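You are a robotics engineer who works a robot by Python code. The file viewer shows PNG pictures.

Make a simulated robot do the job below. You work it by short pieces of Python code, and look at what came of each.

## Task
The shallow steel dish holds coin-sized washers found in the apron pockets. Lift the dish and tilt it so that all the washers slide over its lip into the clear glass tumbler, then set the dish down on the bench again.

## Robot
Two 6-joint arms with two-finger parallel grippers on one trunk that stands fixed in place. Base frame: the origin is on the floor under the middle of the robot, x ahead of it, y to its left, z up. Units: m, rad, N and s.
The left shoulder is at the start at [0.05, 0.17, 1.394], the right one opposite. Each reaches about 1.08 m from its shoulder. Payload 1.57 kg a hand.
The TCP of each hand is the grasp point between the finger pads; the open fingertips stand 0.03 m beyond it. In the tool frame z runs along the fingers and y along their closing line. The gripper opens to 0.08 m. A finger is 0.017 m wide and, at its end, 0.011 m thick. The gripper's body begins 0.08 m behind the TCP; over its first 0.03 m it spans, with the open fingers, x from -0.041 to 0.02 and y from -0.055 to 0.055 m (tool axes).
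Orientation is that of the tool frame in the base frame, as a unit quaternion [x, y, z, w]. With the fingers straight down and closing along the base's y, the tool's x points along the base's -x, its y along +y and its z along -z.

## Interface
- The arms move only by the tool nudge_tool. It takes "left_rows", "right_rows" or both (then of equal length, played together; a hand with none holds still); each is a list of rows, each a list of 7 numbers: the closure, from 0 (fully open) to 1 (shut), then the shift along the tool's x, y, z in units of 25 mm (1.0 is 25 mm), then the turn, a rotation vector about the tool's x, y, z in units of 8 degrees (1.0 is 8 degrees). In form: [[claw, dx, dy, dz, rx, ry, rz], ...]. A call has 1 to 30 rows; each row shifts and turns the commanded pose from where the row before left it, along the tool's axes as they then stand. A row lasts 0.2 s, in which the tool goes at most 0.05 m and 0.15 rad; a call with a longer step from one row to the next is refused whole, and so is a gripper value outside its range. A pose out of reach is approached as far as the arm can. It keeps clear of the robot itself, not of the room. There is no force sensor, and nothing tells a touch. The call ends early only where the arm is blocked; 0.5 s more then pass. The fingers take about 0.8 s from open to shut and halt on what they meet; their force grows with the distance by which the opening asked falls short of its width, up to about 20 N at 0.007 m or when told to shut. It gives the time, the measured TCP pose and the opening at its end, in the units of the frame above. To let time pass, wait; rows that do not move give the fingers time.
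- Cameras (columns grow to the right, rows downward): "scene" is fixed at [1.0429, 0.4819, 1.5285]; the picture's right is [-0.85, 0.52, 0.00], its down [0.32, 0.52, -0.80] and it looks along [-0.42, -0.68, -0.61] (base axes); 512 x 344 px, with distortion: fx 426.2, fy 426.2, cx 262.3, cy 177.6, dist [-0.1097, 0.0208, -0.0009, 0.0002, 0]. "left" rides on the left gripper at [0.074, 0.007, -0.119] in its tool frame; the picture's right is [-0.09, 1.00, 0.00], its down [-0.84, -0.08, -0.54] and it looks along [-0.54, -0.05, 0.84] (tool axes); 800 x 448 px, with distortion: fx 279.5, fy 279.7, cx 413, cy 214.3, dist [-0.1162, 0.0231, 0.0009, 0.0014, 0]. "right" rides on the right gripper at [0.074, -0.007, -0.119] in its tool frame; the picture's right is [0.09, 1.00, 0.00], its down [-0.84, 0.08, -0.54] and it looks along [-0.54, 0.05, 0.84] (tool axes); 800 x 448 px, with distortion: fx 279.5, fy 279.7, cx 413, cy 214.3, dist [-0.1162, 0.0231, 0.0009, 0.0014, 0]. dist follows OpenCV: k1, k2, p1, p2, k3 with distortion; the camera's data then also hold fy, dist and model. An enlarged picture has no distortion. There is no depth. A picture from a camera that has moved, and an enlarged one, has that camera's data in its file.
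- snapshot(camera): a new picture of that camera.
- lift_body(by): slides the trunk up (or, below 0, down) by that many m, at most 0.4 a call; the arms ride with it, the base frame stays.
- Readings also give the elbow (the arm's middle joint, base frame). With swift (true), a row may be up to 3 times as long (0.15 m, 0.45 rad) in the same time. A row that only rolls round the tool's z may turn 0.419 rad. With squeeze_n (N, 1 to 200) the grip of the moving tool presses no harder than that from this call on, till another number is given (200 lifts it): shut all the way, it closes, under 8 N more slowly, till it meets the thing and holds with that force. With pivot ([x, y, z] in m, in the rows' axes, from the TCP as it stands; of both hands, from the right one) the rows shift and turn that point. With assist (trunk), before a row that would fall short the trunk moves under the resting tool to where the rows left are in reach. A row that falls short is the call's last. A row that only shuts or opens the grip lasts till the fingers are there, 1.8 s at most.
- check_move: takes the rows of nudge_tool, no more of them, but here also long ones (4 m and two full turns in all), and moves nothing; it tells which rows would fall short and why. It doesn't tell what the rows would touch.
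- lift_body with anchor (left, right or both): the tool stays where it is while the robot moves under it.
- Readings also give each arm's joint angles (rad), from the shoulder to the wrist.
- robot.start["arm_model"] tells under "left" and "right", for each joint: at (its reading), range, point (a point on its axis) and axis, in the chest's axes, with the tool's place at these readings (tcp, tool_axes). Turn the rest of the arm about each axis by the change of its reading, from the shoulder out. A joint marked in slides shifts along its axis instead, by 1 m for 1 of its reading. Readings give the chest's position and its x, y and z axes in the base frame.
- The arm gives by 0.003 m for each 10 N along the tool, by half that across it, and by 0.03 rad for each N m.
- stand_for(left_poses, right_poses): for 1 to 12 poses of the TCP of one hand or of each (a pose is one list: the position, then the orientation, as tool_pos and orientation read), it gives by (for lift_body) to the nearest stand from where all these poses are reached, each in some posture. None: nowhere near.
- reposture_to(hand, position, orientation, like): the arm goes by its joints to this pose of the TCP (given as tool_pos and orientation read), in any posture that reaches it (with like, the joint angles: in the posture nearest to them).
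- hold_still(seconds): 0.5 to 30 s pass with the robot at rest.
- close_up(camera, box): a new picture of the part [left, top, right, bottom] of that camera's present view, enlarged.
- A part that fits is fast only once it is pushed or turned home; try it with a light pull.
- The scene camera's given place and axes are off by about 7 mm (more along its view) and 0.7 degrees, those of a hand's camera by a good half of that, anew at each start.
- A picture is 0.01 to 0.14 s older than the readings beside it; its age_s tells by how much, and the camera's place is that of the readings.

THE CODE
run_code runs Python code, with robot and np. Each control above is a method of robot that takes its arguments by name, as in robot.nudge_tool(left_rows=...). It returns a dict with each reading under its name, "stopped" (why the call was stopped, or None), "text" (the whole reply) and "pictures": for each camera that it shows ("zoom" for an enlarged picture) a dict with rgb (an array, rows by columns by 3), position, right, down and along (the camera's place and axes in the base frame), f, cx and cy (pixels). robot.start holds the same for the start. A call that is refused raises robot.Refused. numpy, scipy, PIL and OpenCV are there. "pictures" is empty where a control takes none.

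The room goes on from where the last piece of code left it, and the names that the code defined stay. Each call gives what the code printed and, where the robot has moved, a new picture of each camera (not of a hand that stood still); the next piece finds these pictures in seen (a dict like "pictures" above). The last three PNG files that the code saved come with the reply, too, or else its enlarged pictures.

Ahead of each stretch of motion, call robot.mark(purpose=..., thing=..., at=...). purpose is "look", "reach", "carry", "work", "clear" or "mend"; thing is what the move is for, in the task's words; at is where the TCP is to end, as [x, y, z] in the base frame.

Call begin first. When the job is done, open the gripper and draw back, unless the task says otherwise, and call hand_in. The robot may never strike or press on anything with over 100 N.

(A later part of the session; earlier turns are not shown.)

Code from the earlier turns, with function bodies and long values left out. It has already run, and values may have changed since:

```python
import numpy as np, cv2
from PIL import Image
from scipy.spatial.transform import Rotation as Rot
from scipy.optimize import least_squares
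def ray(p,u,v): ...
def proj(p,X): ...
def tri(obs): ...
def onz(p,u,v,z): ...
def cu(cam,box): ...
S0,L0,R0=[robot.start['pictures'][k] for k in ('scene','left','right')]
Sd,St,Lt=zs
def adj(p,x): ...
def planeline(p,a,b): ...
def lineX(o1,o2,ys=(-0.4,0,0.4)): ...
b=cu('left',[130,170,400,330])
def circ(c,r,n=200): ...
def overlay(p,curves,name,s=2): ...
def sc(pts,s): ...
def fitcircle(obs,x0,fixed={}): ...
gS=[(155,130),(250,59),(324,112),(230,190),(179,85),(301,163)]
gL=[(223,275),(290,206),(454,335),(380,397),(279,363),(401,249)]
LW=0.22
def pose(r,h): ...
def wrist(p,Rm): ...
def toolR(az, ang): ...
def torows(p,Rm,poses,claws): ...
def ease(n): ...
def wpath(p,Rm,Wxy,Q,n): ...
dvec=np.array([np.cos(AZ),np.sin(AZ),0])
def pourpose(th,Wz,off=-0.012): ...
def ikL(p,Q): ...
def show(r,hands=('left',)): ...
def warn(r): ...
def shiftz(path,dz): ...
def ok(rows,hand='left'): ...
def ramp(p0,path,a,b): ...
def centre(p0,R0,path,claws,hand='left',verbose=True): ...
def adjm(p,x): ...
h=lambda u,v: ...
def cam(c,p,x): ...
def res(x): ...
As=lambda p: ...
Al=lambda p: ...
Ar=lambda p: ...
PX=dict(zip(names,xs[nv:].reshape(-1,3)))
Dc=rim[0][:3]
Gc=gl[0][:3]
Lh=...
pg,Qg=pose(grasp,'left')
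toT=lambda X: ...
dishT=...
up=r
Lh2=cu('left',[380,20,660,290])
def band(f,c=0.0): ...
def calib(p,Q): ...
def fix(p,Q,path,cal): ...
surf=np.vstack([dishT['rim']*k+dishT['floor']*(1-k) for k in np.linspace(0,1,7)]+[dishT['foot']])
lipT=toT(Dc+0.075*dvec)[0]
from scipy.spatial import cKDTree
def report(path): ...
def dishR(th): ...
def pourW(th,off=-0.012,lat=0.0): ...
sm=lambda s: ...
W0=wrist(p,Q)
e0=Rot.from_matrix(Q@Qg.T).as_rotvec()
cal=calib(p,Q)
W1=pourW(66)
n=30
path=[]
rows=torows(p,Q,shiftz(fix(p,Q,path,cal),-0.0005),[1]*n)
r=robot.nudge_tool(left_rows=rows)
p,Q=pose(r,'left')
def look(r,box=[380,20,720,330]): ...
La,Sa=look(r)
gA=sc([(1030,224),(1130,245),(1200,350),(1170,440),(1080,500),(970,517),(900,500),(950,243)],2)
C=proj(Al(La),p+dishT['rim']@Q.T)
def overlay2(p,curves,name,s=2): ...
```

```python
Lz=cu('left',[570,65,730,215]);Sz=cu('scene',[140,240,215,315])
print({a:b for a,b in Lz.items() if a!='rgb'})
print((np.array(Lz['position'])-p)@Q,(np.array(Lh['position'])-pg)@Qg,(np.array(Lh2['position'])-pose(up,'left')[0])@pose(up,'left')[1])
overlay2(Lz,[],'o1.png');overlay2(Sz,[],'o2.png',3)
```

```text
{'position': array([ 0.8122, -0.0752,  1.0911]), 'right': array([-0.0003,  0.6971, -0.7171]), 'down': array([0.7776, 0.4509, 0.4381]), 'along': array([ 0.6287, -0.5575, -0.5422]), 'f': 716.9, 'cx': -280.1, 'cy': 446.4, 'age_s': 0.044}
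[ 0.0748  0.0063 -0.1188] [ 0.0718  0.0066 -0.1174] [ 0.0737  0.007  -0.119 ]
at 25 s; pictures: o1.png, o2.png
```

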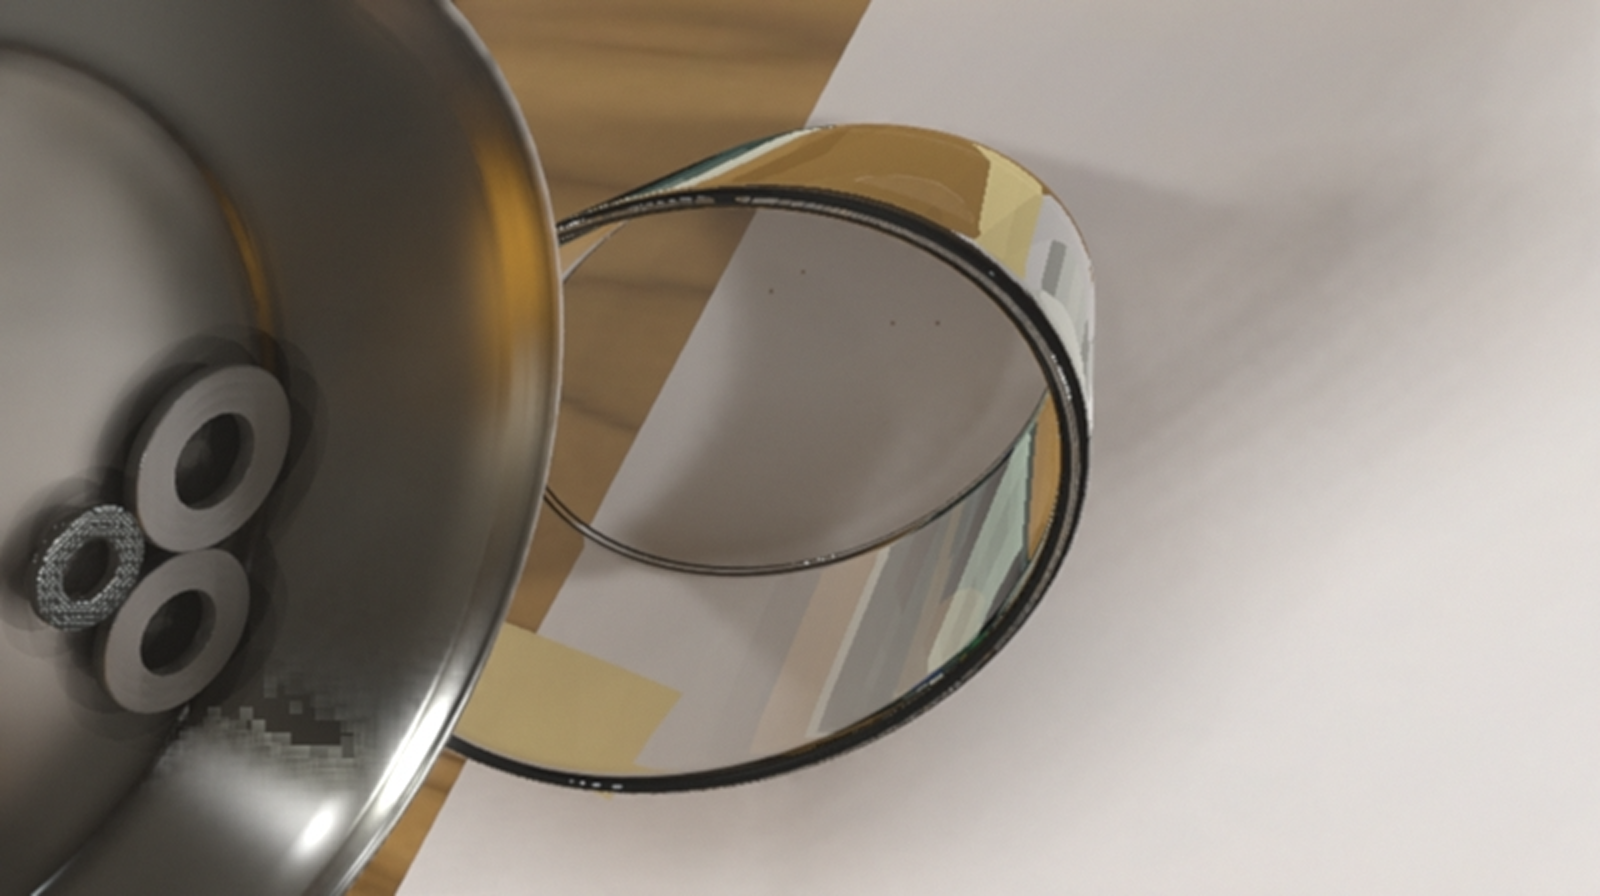

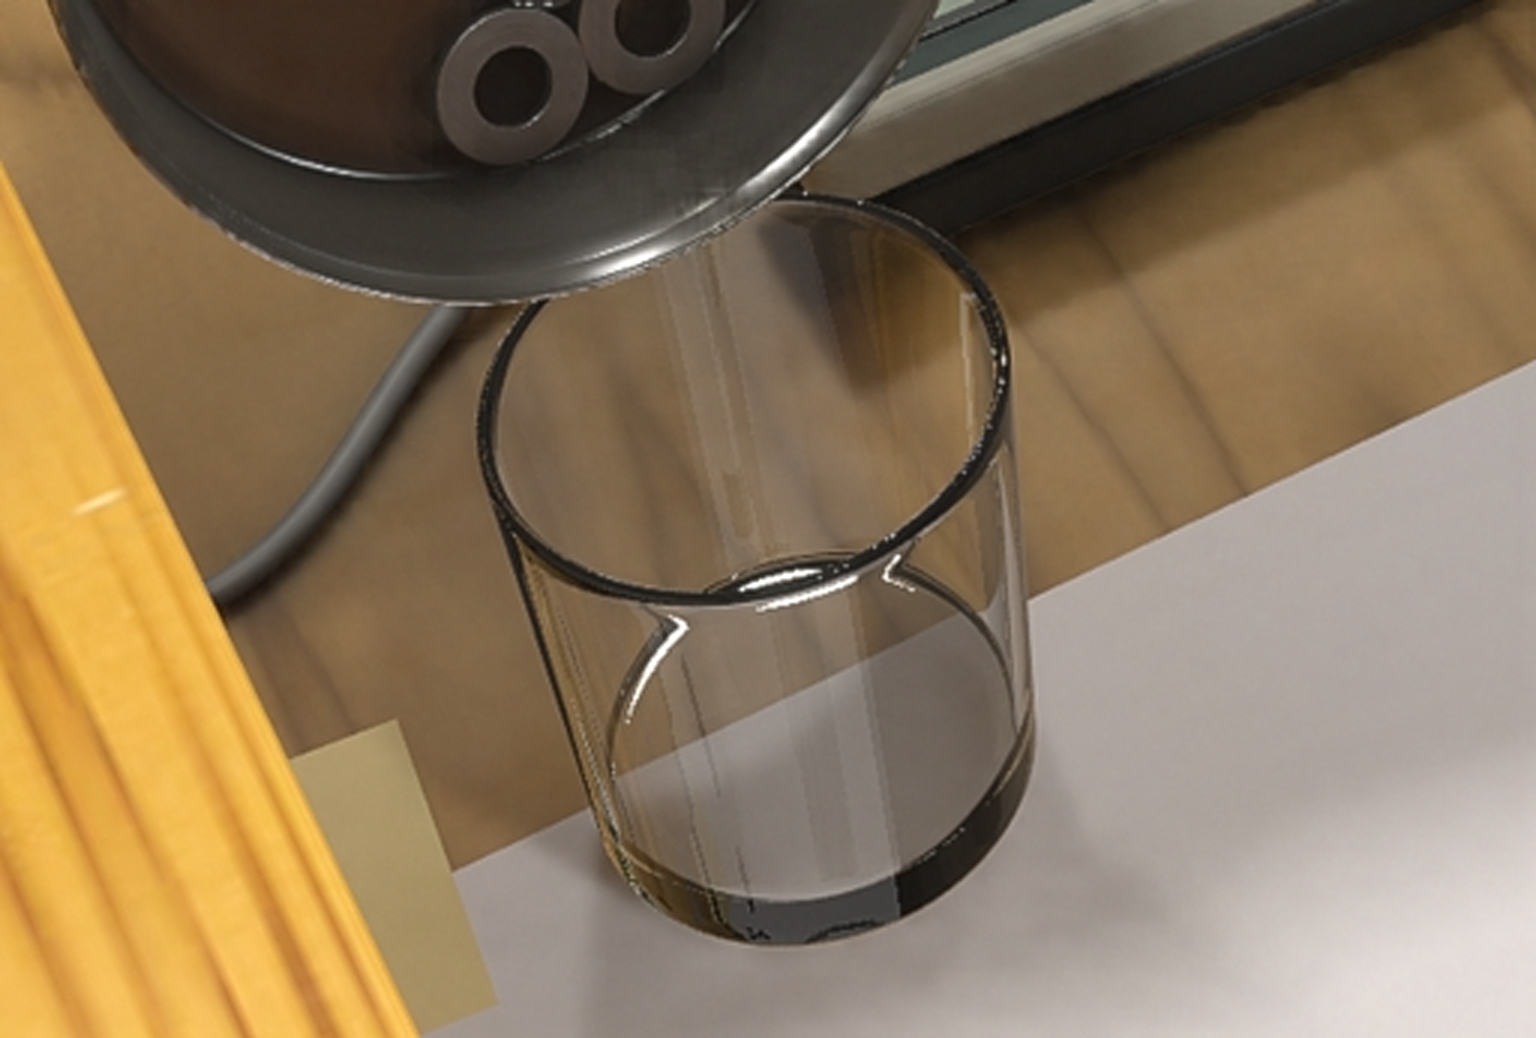

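```python
h3=lambda u,v:sc([(u,v)],3)[0]
gZ=sc([(740,186),(600,208),(900,203),(1030,293),(1090,445),(1060,580),(950,697),(800,770),(640,794),(520,780)],2)
gSz=sc([(477,430),(500,348),(830,193),(950,240),(1011,360),(985,465),(890,560),(690,607),(560,572)],3)
print('both',fitcircle([(Al(Lz),gZ),(As(Sz),gSz)],[0.89,-0.09,0.85,0.04]))
for z in(0.846,0.849,0.852):print(z,fitcircle([(Al(Lz),gZ)],[0.89,-0.09,0.85,0.04],{2:z}),fitcircle([(As(Sz),gSz)],[0.89,-0.09,0.85,0.04],{2:z}),fitcircle([(Al(Lt),gL)],[0.89,-0.09,0.85,0.04],{2:z}))
wa=tri([(Al(Lz),*h(214,460)),(As(Sz),*h3(652,17))]);wb=tri([(Al(Lz),*h(177,631)),(As(Sz),*h3(513,87))]);print(wa,wb)
ex=np.cross(dvec,[0,0,1])
for w in(wa,wb):print('lat',(w[0]-Gc)@ex,'along',(w[0]-Gc)@dvec,'in dish',(w[0]-p)@Q@Qg.T+pg-Dc)
dL=sc([(760,73),(943,300),(900,470),(760,640),(560,724),(372,430),(450,245),(600,120),(880,125)],2)
dS=sc([(470,306),(240,245),(75,70),(700,240),(880,100)],3)
def fitdish(obs,p,Q):
    c0=p+Q@toT(Dc)[0];n0=Q@Qg.T@[0,0,1]
    def f(x):
        c=c0+x[:3];nn=n0+x[3]*ex+x[4]*np.cross(n0,ex);nn/=np.linalg.norm(nn);o=[]
        for cm,pts in obs:
            for u,v in pts:
                a,d=ray(cm,u,v);X=a+d*((c-a)@nn)/(d@nn);o.append((np.linalg.norm(X-c)-0.075)*1000)
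        return np.r_[o,x[3:]/0.03]
    s=least_squares(f,np.zeros(5));x=s.x;nn=n0+x[3]*ex+x[4]*np.cross(n0,ex);nn/=np.linalg.norm(nn)
    dn=np.array([0,0,-1.])+nn[2]*nn;dn/=np.linalg.norm(dn)
    return x,np.sqrt((s.fun**2).mean()),c0+x[:3]+0.075*dn,np.degrees(np.arccos(nn[2]))
print(fitdish([(Al(La),dL),(As(Sz),dS)],p,Q),'model lip',p+Q@lipT)
```

```text
both (array([ 0.8906, -0.0901,  0.8476,  0.0403]), np.float64(0.5889706540699885))
0.846 (array([ 0.8916, -0.0907,  0.846 ,  0.0405]), np.float64(0.3045063149864228)) (array([ 0.8897, -0.0912,  0.846 ,  0.0406]), np.float64(0.34632270235759177)) (array([ 0.8934, -0.0908,  0.846 ,  0.0411]), np.float64(0.49665943455815237))
0.849 (array([ 0.8906, -0.0905,  0.849 ,  0.04  ]), np.float64(0.3007201505785712)) (array([ 0.8904, -0.0886,  0.849 ,  0.0404]), np.float64(0.3447894069098727)) (array([ 0.892 , -0.0883,  0.849 ,  0.0408]), np.float64(0.49330993957543456))
0.852 (array([ 0.8896, -0.0902,  0.852 ,  0.0395]), np.float64(0.29693398617070854)) (array([ 0.8911, -0.0861,  0.852 ,  0.0403]), np.float64(0.34325611146216684)) (array([ 0.8906, -0.0857,  0.852 ,  0.0405]), np.float64(0.48996044459273097))
(array([ 0.883 , -0.1311,  0.8893]), [0.0004, 0.0004]) (array([ 0.9065, -0.128 ,  0.8899]), [0.0004, 0.0004])
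lat -0.014046792103547472 along -0.043675701895370456 in dish [-0.0208  0.0455 -0.0247]
lat 0.009616369385098142 along -0.0438920384149006 in dish [ 0.0027  0.0481 -0.0246]
(array([-0.003 , -0.0014,  0.0013, -0.0072, -0.0144]), np.float64(0.5875424921157971), array([ 0.889 , -0.0964,  0.8763]), np.float64(65.15421106670865)) model lip [ 0.8925 -0.0959  0.8746]
at 25 s; pictures: none, as the robot has not moved
```

```python
Gc=np.array([0.8906,-0.089,0.8495]);grim=circ(Gc,0.039,120)
gt=cKDTree(np.vstack([grim-[0,0,k] for k in (0,0.01,0.02,0.03)]))
cT=Q.T@np.array([-0.0025,-0.0005,0.0005]);lipT=lipT+cT;surf=surf+cT
def tiltnow(Q): return np.degrees(np.arccos((Q@Qg.T)[2,2]))
def drop(p,Q,gap):
    X=p+surf@Q.T
    for dz in np.arange(0,0.08,0.0005):
        if gt.query(X-[0,0,dz])[0].min()<=gap: return float(dz)
def tiltrows(p,Q,th1,n,off=-0.013,lat=0.0):
    th0=tiltnow(Q);W0=wrist(p,Q);e=W0[:2]-pourW(th0,off,lat);e0=Rot.from_matrix(Q@dishR(th0).T).as_rotvec();path=[]
    for s in np.arange(1,n+1)/n:
        th=th0+(th1-th0)*(0.5*s+0.5*sm(s));k=1-sm(s/0.6)
        Rm=Rot.from_rotvec(e0*k).as_matrix()@dishR(th)
        path.append((np.r_[pourW(th,off,lat)+e*k,W0[2]]+LW*Rm[:,2],Rm))
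    rows=torows(p,Q,fix(p,Q,path,calib(p,Q)),[1]*n);assert ok(rows);return rows,path
def step(r,th1,n,gap=0.009):
    p,Q=pose(r,'left');dz=drop(p,Q,gap);print('drop',dz)
    Rm=dishR(th1);robot.mark(purpose='work',thing='steel dish, washers into the glass tumbler',at=[float(v) for v in np.r_[pourW(th1,-0.013),wrist(p,Q)[2]-dz]+LW*Rm[:,2]])
    r=robot.lift_body(by=-dz);show(r)
    if warn(r):return r
    p,Q=pose(r,'left');report([(p,Q)])
    rows,path=tiltrows(p,Q,th1,n)
    r=robot.nudge_tool(left_rows=rows);show(r);warn(r);report([pose(r,'left')]);return r
def look2():
    overlay2(cu('left',[500,60,760,270]),[],'o1.png');overlay2(cu('scene',[125,220,235,320]),[],'o2.png')
r=step(r,80,12);look2()
```

```text
drop 0.015
t 25.5 stopped None chest [0.0023, -0.0006, 1.153]
left [ 0.8999 -0.1531  0.9985] W [0.8764 0.0032 1.1516] z [ 0.1067 -0.7103 -0.6957] y [-0.0934  0.6895 -0.7183] w 0.0025 [-0.199, 0.0, 0.206, 0.236, 0.771, -1.323, 0.234]
0 lip-G [-0.0002 -0.0072  0.0106] tilt 66.0 gap 0.009 xmax 0.969 W [0.8764 0.0032 1.1516]
band -0.0002 0.0068 slope [-0.0094  0.007 ]
t 28.7 stopped None chest [0.0024, -0.0005, 1.1531]
left [ 0.8964 -0.1222  1.0408] W [0.8683 0.0662 1.1509] z [ 0.1279 -0.8562 -0.5006] y [-0.0621  0.4968 -0.8656] w 0.0025 [-0.127, 0.0, 0.197, 0.225, 1.031, -1.33, 0.127]
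0 lip-G [ 0.0018 -0.0112  0.0431] tilt 80.0 gap 0.047 xmax 0.968 W [0.8683 0.0662 1.1509]
at 29 s; pictures: scene, right, left, o1.png, o2.png
```

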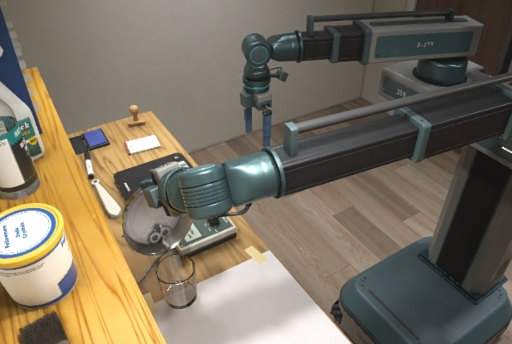

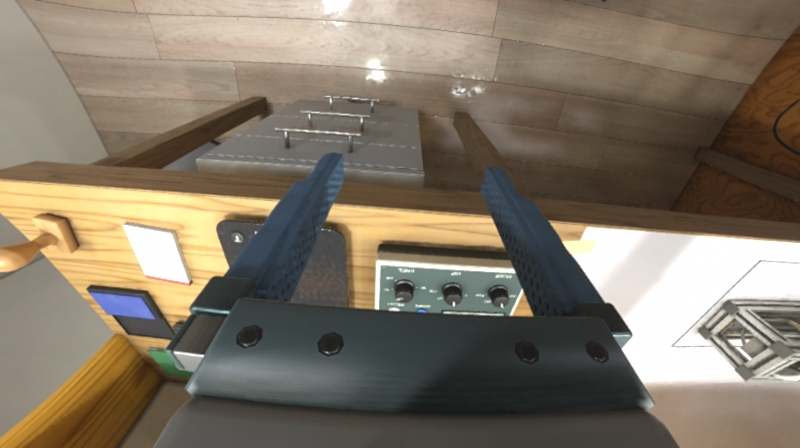

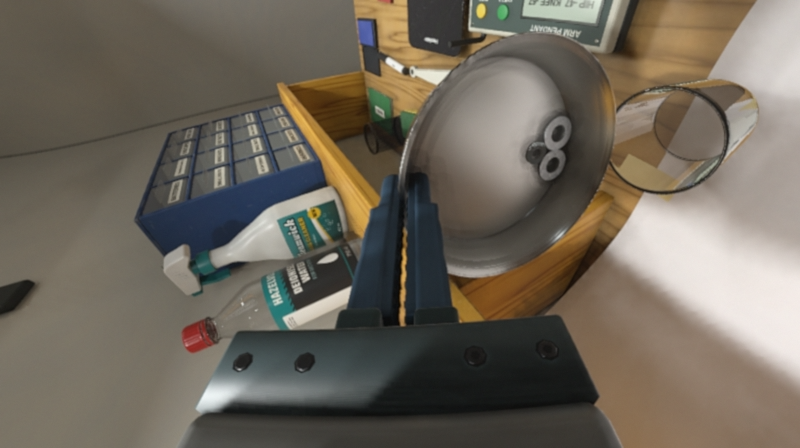

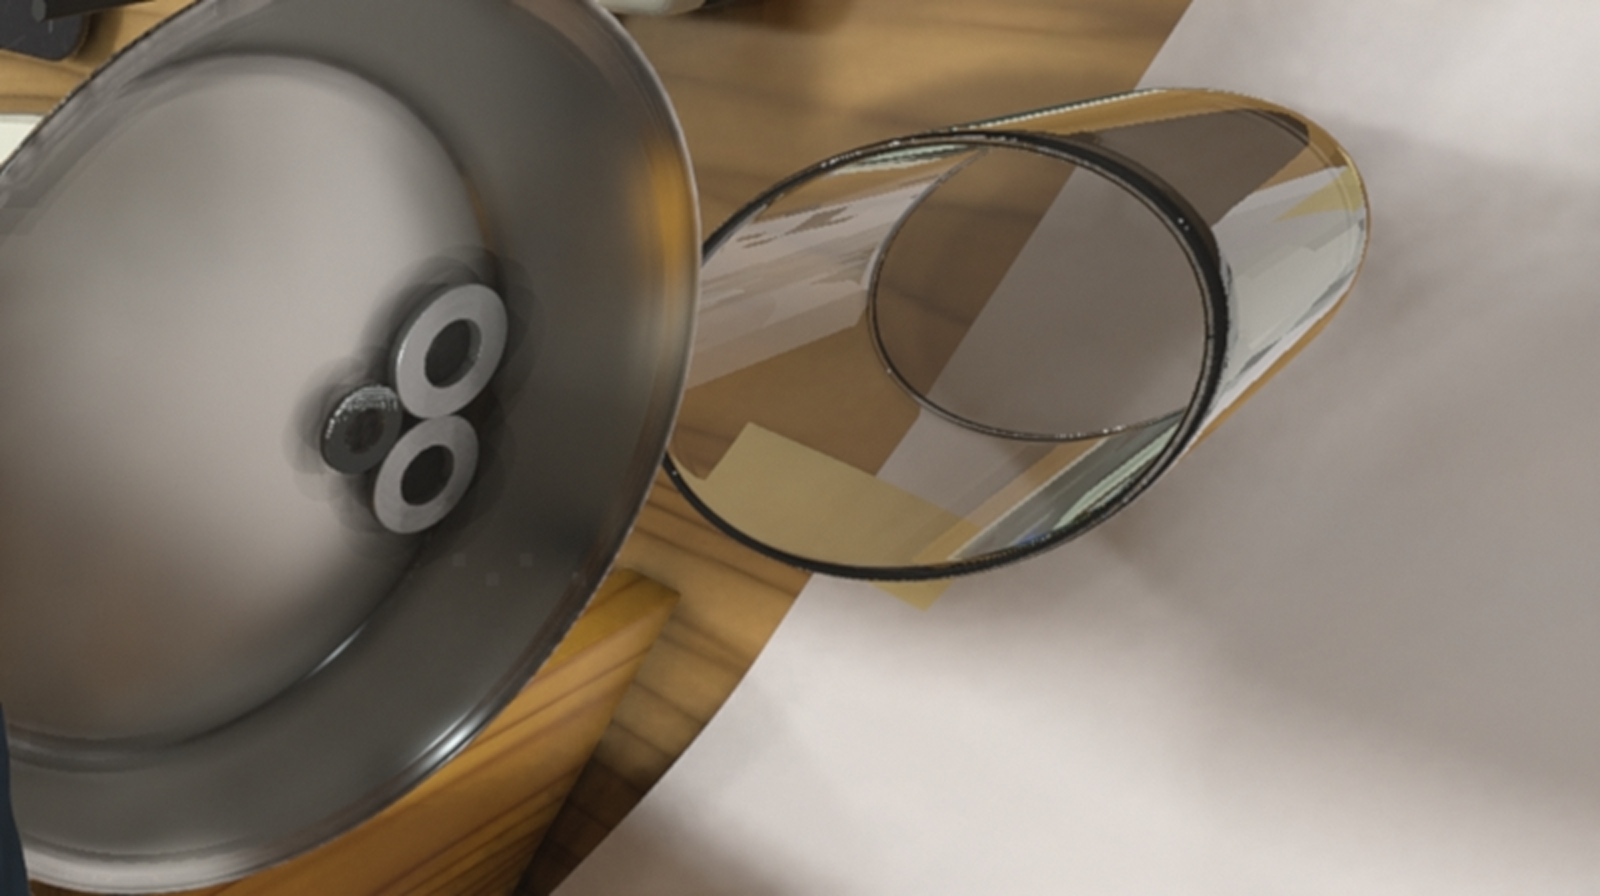

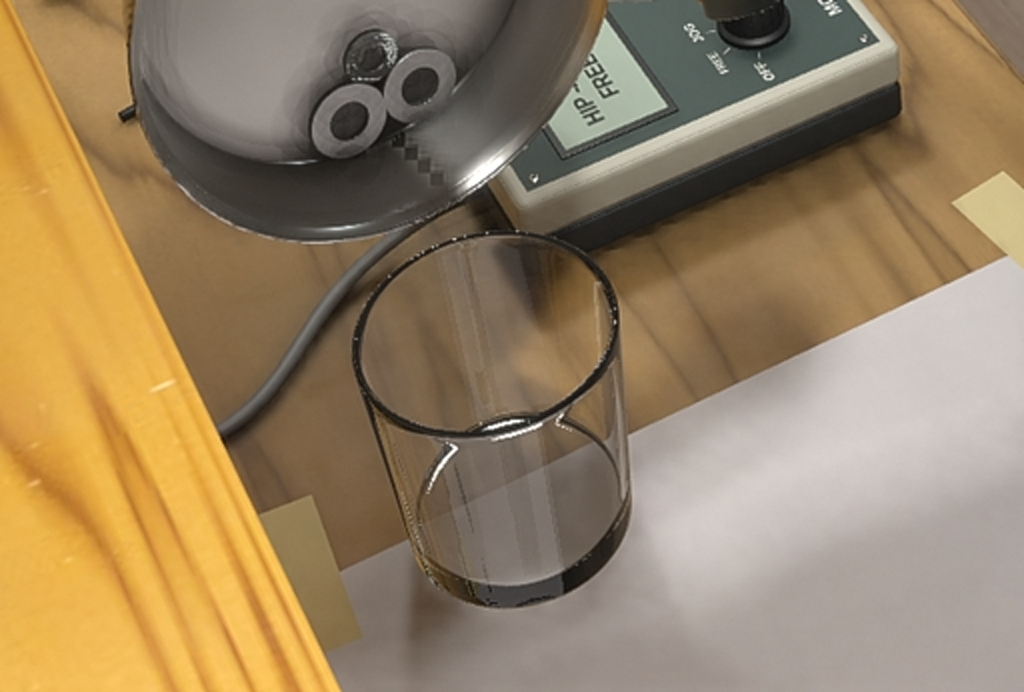

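```python
r=step(r,89,10);look2()
```

```text
drop 0.0395
t 29.6 stopped None chest [0.0022, -0.0013, 1.1136]
left [ 0.896  -0.1223  1.0016] W [0.8679 0.0661 1.1117] z [ 0.1279 -0.8562 -0.5006] y [-0.0621  0.4968 -0.8656] w 0.0025 [-0.127, 0.0, 0.197, 0.225, 1.031, -1.33, 0.127]
0 lip-G [ 0.0014 -0.0113  0.0039] tilt 80.0 gap 0.009 xmax 0.968 W [0.8679 0.0661 1.1117]
band -0.0002 0.0068 slope [-0.0059  0.0105]
t 32.0 stopped None chest [0.002, -0.0012, 1.1137]
left [ 0.8943 -0.1021  1.034 ] W [0.8649 0.1012 1.1129] z [ 0.1335 -0.924  -0.3584] y [-0.0534  0.3544 -0.9336] w 0.0025 [-0.084, 0.0, 0.194, 0.222, 1.196, -1.358, 0.082]
0 lip-G [ 0.0012 -0.0147  0.0346] tilt 89.1 gap 0.040 xmax 0.967 W [0.8649 0.1012 1.1129]
at 32 s; pictures: scene, right, left, o1.png, o2.png
```

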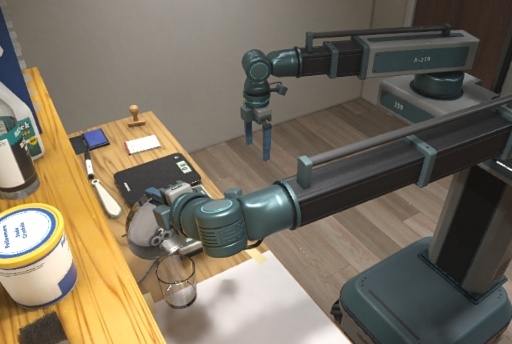

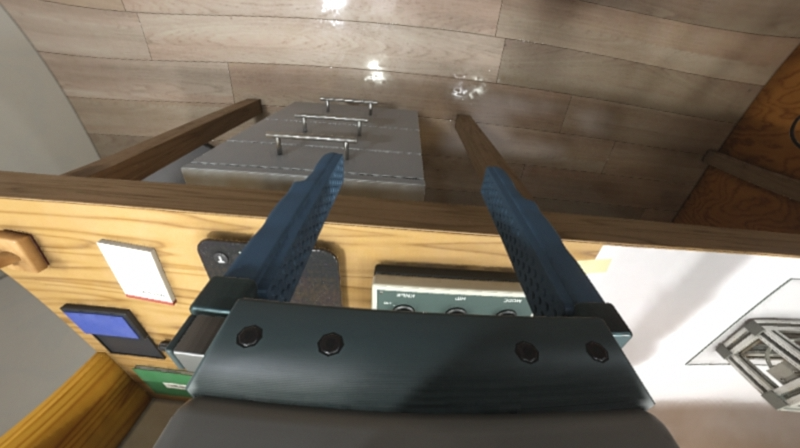

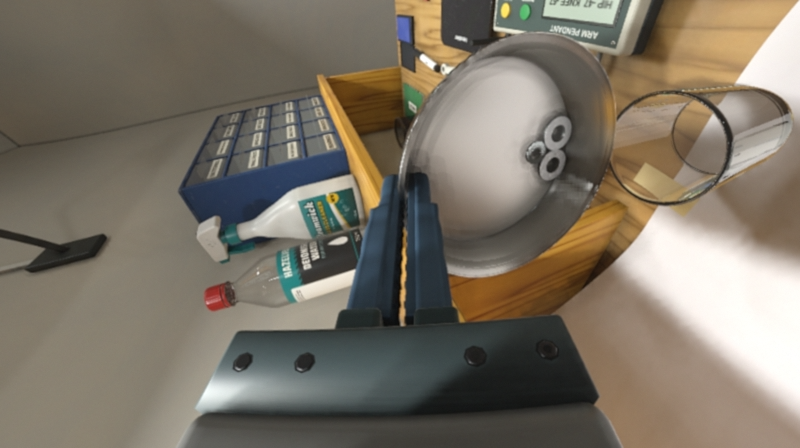

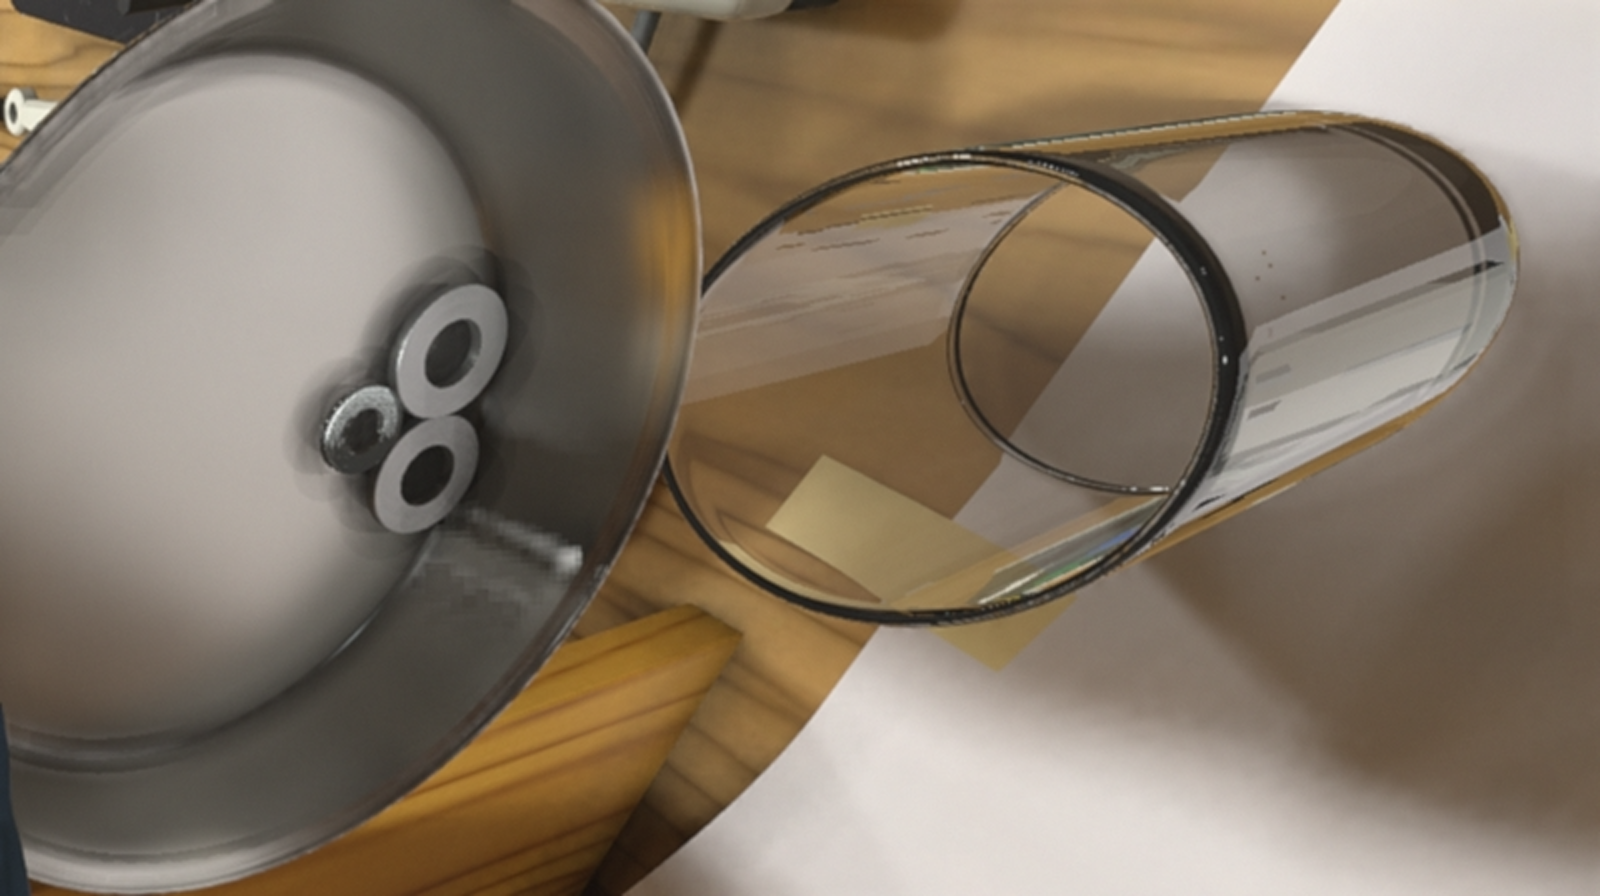

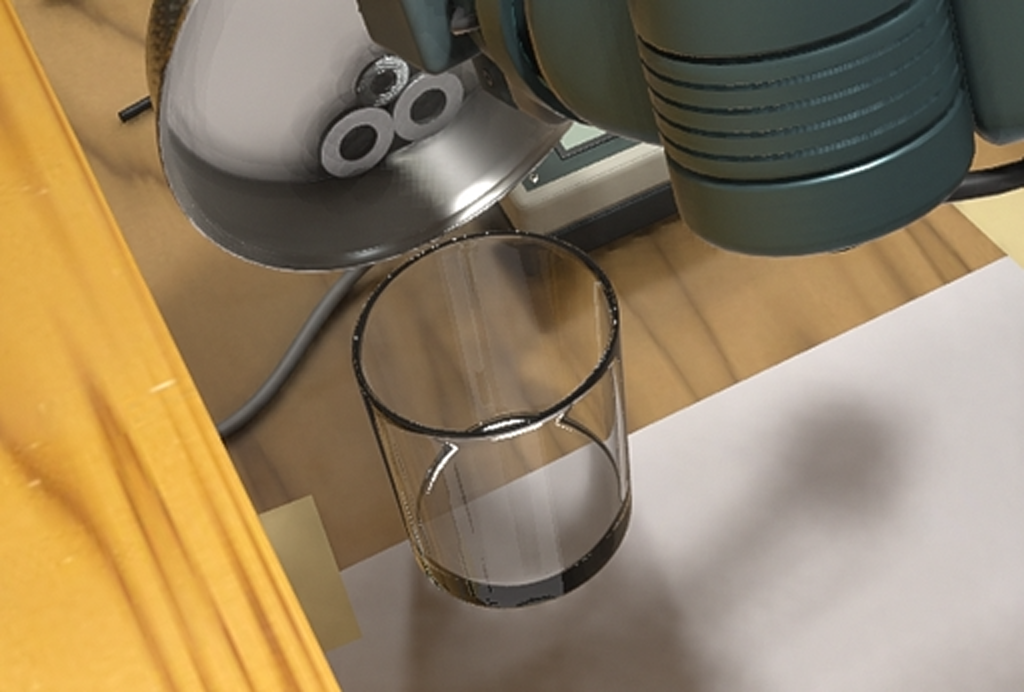

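```python
r=step(r,96,10,0.008);look2()
```

```text
drop 0.035
t 33.0 stopped None chest [0.0018, -0.0008, 1.0788]
left [ 0.8952 -0.1019  0.9992] W [0.8658 0.1012 1.0784] z [ 0.1336 -0.9234 -0.36  ] y [-0.0536  0.356  -0.933 ] w 0.0025 [-0.084, 0.0, 0.194, 0.222, 1.194, -1.358, 0.082]
0 lip-G [ 0.0021 -0.0142 -0.0002] tilt 89.0 gap 0.008 xmax 0.968 W [0.8658 0.1012 1.0784]
band -0.0002 0.0075 slope [-0.0141  0.0105]
t 35.5 stopped None chest [0.0018, -0.0007, 1.0788]
left [ 0.8893 -0.0822  1.025 ] W [0.8578 0.1289 1.0784] z [ 0.1434 -0.9594 -0.2428] y [-0.0248  0.2418 -0.97  ] w 0.0025 [-0.051, 0.0, 0.19, 0.218, 1.323, -1.377, 0.037]
0 lip-G [ 0.0007 -0.0124  0.0269] tilt 96.0 gap 0.033 xmax 0.964 W [0.8578 0.1289 1.0784]
at 35 s; pictures: scene, right, left, o1.png, o2.png
```

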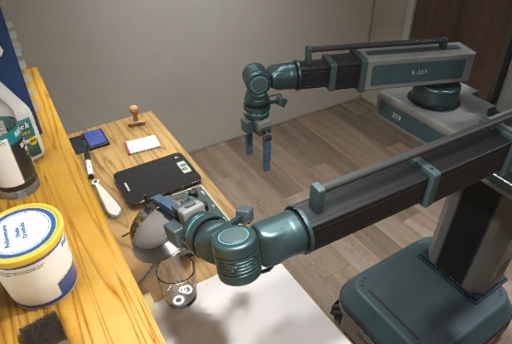

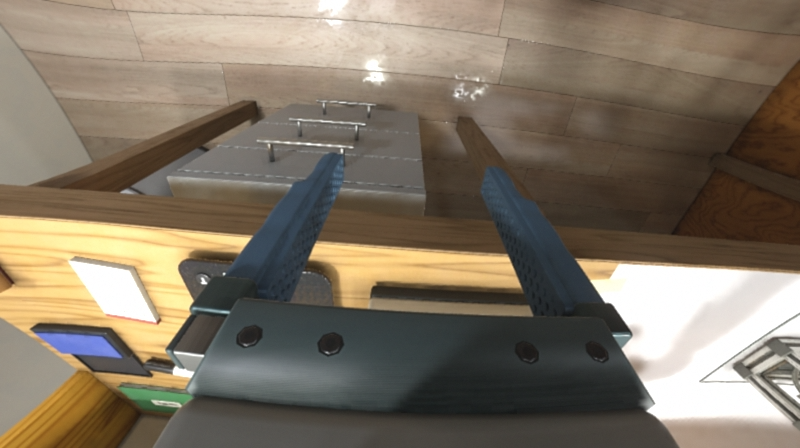

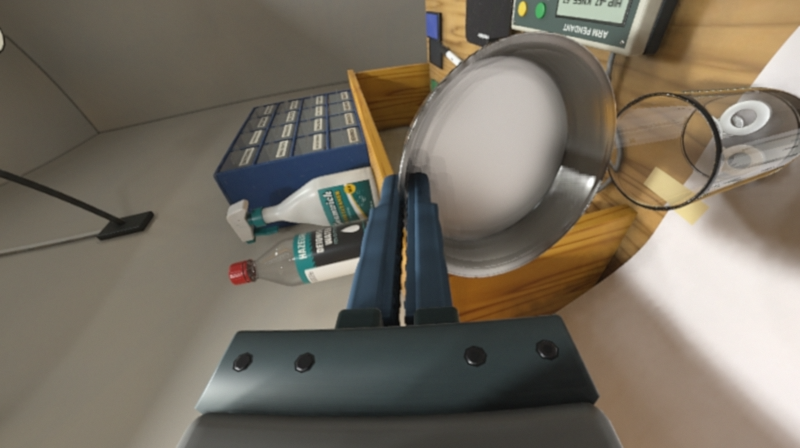

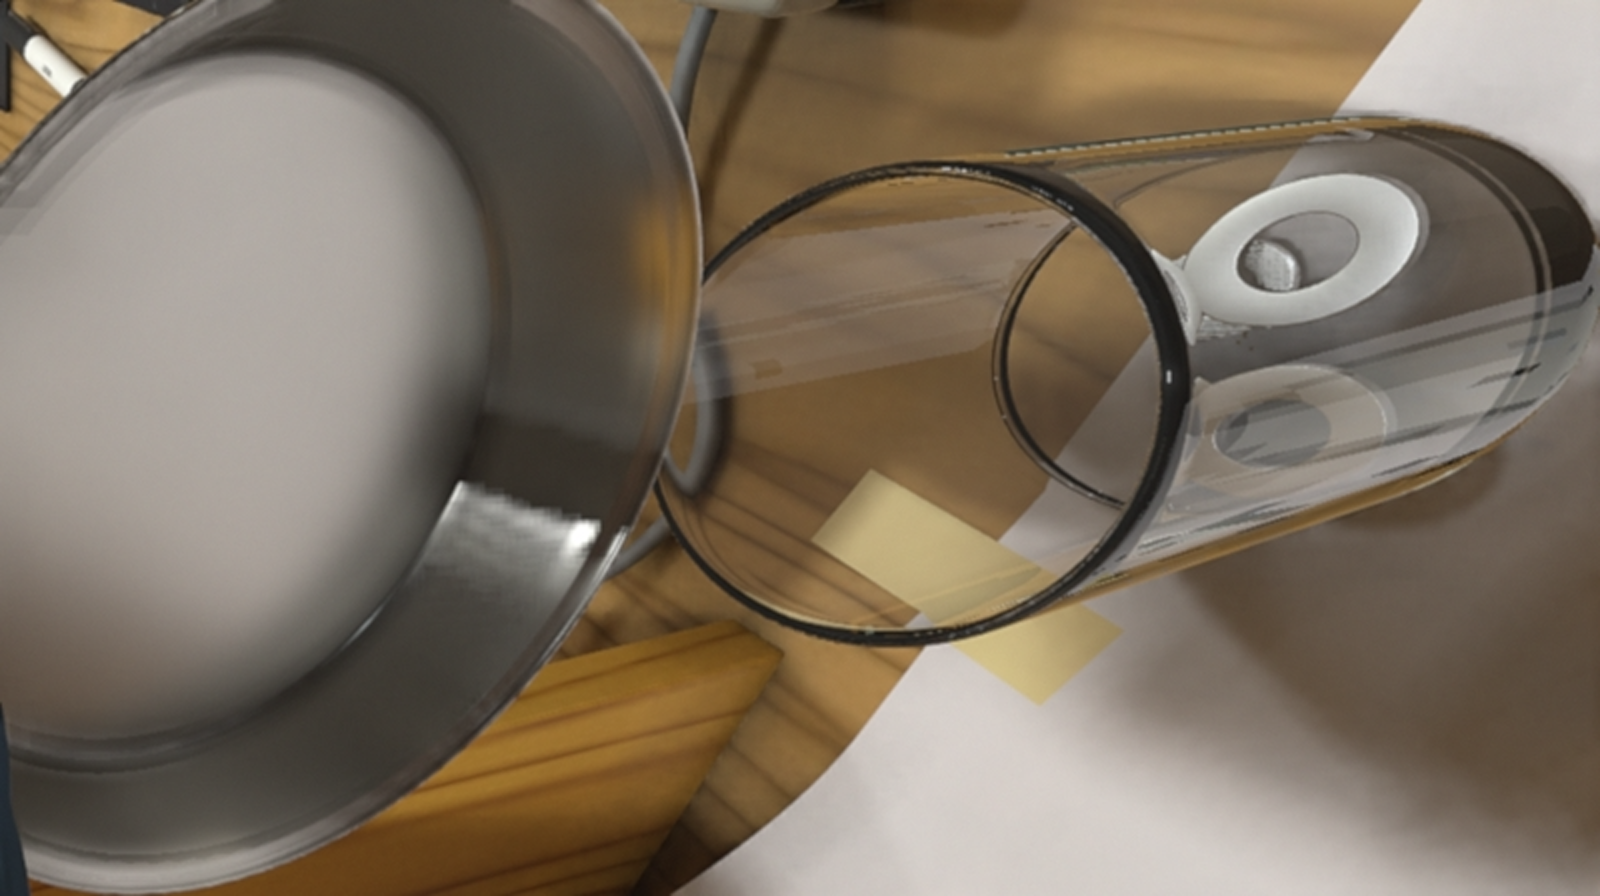

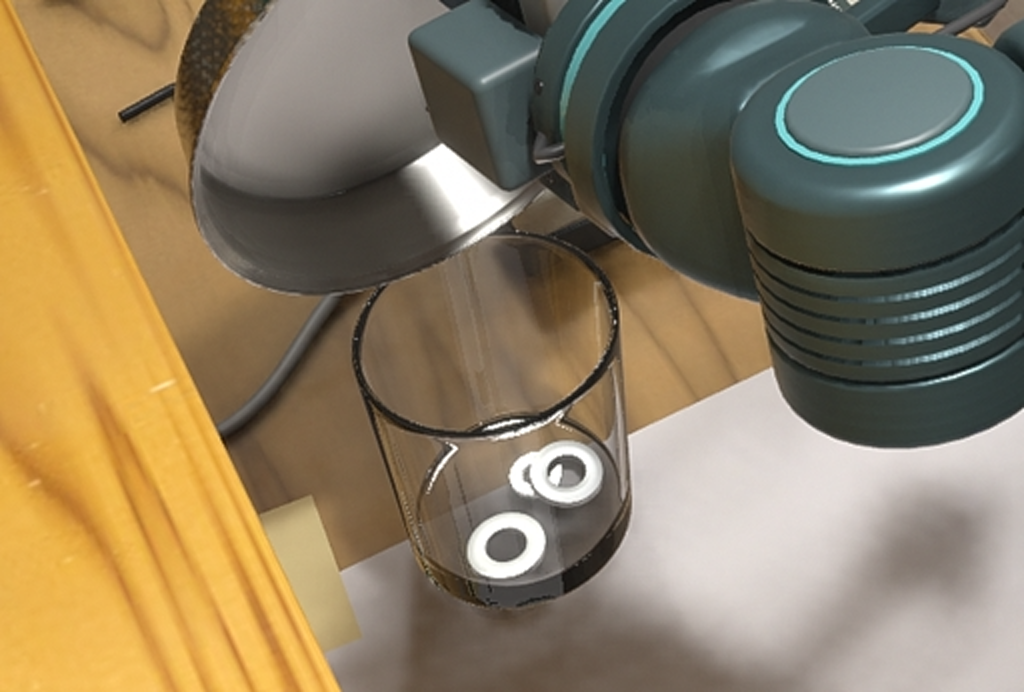

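```python
gfull=cKDTree(np.vstack([grim-[0,0,k] for k in np.arange(0,0.09,0.005)]))
def boxd(X,lo,hi): return np.linalg.norm(np.maximum(0,np.maximum(np.array(lo)-X,X-np.array(hi))),axis=1).min()
Whome=wrist(pg,Qg);cenT=toT(Dc)[0]
def backpath(p,Q,n=26):
    th0=tiltnow(Q);W0=wrist(p,Q);c0=p+Q@cenT;e0=Rot.from_matrix(Q@dishR(th0).T).as_rotvec();path=[]
    for s in np.arange(1,n+1)/n:
        Rm=Rot.from_rotvec(e0*(1-sm(s))).as_matrix()@dishR(th0*(1-sm((s-0.1)/0.9)))
        W=np.array([W0[0]+(Whome[0]-W0[0])*sm(s/0.55),W0[1]+(Whome[1]-W0[1])*sm((s-0.16)/0.84),W0[2]])
        path.append((W+LW*Rm[:,2],Rm))
    return path
def rep2(path):
    for i,(q,Rm) in enumerate(path):
        X=q+surf@Rm.T
        print(i,'tilt %.0f glass %.3f bench %.3f pendant %.3f xmax %.3f'%(tiltnow(Rm),gfull.query(X)[0].min(),X[:,2].min()-0.76,boxd(X,[0.695,-0.38,0.76],[0.855,-0.168,0.825]),X[:,0].max()),wrist(q,Rm))
p,Q=pose(r,'left')
rep2(backpath(p+[0,0,0.05],Q))
```

```text
0 tilt 96 glass 0.080 bench 0.166 pendant 0.123 xmax 0.963 [0.8564 0.1289 1.1284]
1 tilt 96 glass 0.080 bench 0.166 pendant 0.122 xmax 0.959 [0.8525 0.1289 1.1284]
2 tilt 96 glass 0.078 bench 0.166 pendant 0.121 xmax 0.953 [0.8465 0.1289 1.1284]
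3 tilt 95 glass 0.074 bench 0.162 pendant 0.119 xmax 0.945 [0.8389 0.1289 1.1284]
4 tilt 93 glass 0.066 bench 0.155 pendant 0.113 xmax 0.935 [0.8299 0.1276 1.1284]
5 tilt 91 glass 0.056 bench 0.145 pendant 0.105 xmax 0.925 [0.8201 0.1228 1.1284]
6 tilt 87 glass 0.044 bench 0.133 pendant 0.096 xmax 0.913 [0.8098 0.1149 1.1284]
7 tilt 83 glass 0.034 bench 0.119 pendant 0.087 xmax 0.901 [0.7995 0.1042 1.1284]
8 tilt 78 glass 0.026 bench 0.105 pendant 0.082 xmax 0.889 [0.7895 0.091  1.1284]
9 tilt 73 glass 0.019 bench 0.092 pendant 0.074 xmax 0.877 [0.7802 0.0757 1.1284]
10 tilt 68 glass 0.015 bench 0.079 pendant 0.072 xmax 0.866 [0.7721 0.0587 1.1284]
11 tilt 62 glass 0.015 bench 0.067 pendant 0.071 xmax 0.857 [0.7656 0.0402 1.1284]
12 tilt 56 glass 0.017 bench 0.057 pendant 0.070 xmax 0.848 [0.7611 0.0206 1.1284]
13 tilt 50 glass 0.021 bench 0.050 pendant 0.069 xmax 0.843 [0.7589 0.0004 1.1284]
14 tilt 44 glass 0.024 bench 0.047 pendant 0.069 xmax 0.839 [ 0.7588 -0.0203  1.1284]
15 tilt 38 glass 0.029 bench 0.048 pendant 0.069 xmax 0.835 [ 0.7588 -0.0409  1.1284]
16 tilt 32 glass 0.034 bench 0.052 pendant 0.072 xmax 0.831 [ 0.7588 -0.0613  1.1284]
17 tilt 26 glass 0.040 bench 0.057 pendant 0.077 xmax 0.828 [ 0.7588 -0.0809  1.1284]
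18 tilt 21 glass 0.046 bench 0.064 pendant 0.080 xmax 0.824 [ 0.7588 -0.0996  1.1284]
19 tilt 16 glass 0.052 bench 0.073 pendant 0.084 xmax 0.821 [ 0.7588 -0.1169  1.1284]
20 tilt 11 glass 0.057 bench 0.084 pendant 0.089 xmax 0.819 [ 0.7588 -0.1325  1.1284]
21 tilt 7 glass 0.063 bench 0.094 pendant 0.093 xmax 0.817 [ 0.7588 -0.1461  1.1284]
22 tilt 4 glass 0.067 bench 0.103 pendant 0.097 xmax 0.815 [ 0.7588 -0.1572  1.1284]
23 tilt 2 glass 0.071 bench 0.110 pendant 0.100 xmax 0.814 [ 0.7588 -0.1656  1.1284]
24 tilt 1 glass 0.074 bench 0.115 pendant 0.102 xmax 0.813 [ 0.7588 -0.1709  1.1284]
25 tilt 0 glass 0.075 bench 0.117 pendant 0.102 xmax 0.813 [ 0.7588 -0.1727  1.1284]
at 35 s; pictures: none, as the robot has not moved
```

```python
def backpath(p,Q,n=28):
    th0=tiltnow(Q);W0=wrist(p,Q);e0=Rot.from_matrix(Q@dishR(th0).T).as_rotvec();path=[]
    for s in np.arange(1,n+1)/n:
        Rm=Rot.from_rotvec(e0*(1-sm(s))).as_matrix()@dishR(th0*(1-sm((s-0.12)/0.88)))
        W=np.array([W0[0]+(Whome[0]-W0[0])*sm(s/0.5),W0[1]+(Whome[1]-W0[1])*sm((s-0.17)/0.83),W0[2]])
        path.append((W+LW*Rm[:,2],Rm))
    return path
robot.mark(purpose='carry',thing='steel dish',at=[float(v) for v in pg])
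r=robot.lift_body(by=0.06);show(r);warn(r)
p,Q=pose(r,'left');path=backpath(p,Q)
mg=min(gfull.query(q+surf@Rm.T)[0].min() for q,Rm in path);print('min gap',mg);assert mg>0.02
cal=calib(p,Q);fp=fix(p,Q,path,cal)
es=[e for e in np.arange(-0.003,0.0031,0.0005) if ok(torows(p,Q,shiftz(fp,e),[1]*len(fp)))];print(np.array(es))
rows=torows(p,Q,shiftz(fp,float(np.median(es))),[1]*len(fp));assert ok(rows) and len(es)>=4
r=robot.nudge_tool(left_rows=rows);show(r)
p,Q=pose(r,'left');print('err',p-pg,Rot.from_matrix(Q@Qg.T).as_rotvec())
if not warn(r) and np.linalg.norm((p-pg)[:2])<0.01:
    X=p+dishT['foot']@Q.T;print('foot z',X[:,2].min(),X[:,2].max())
    r=robot.lift_body(by=float(0.760-X[:,2].mean()));show(r);warn(r)
    p,Q=pose(r,'left');print('err',p-pg)
    overlay2(Al(cu('left',[280,0,660,290])),[circ(Dc,0.075)],'o1.png');overlay2(As(cu('scene',[140,220,310,335])),[circ(Dc,0.075)],'o2.png')
```

```text
t 36.7 stopped None chest [0.0022, -0.0014, 1.1395]
left [ 0.8914 -0.0838  1.0849] W [0.8599 0.1273 1.1383] z [ 0.1434 -0.9594 -0.2428] y [-0.0248  0.2418 -0.97  ] w 0.0025 [-0.051, 0.0, 0.19, 0.218, 1.323, -1.377, 0.037]
min gap 0.02363432322066188
band -0.0002 0.0075 slope [-0.0082  0.0117]
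[-0.0015 -0.001  -0.0005  0.      0.0005  0.001   0.0015  0.002 ]
t 42.5 stopped None chest [0.0019, -0.0018, 1.1394]
left [ 0.7482 -0.0978  0.9311] W [ 0.7582 -0.171   1.1383] z [-0.0454  0.3329 -0.9419] y [-0.1218  0.934   0.3359] w 0.0025 [-0.449, 0.0, 0.178, 0.204, -0.291, -1.754, 0.553]
err [-0.0012  0.      0.1261] [-0.0082  0.0041 -0.0032]
foot z 0.885118076580539 0.8859402907610152
t 44.5 stopped None chest [0.0015, -0.0014, 1.0123]
left [ 0.7477 -0.0977  0.8045] W [ 0.7569 -0.1714  1.0116] z [-0.0419  0.3349 -0.9413] y [-0.1244  0.9331  0.3375] w 0.0025 [-0.45, 0.0, 0.18, 0.204, -0.295, -1.752, 0.555]
err [-0.0017  0.0001 -0.0005]
at 44 s; pictures: scene, right, left, o1.png, o2.png
```

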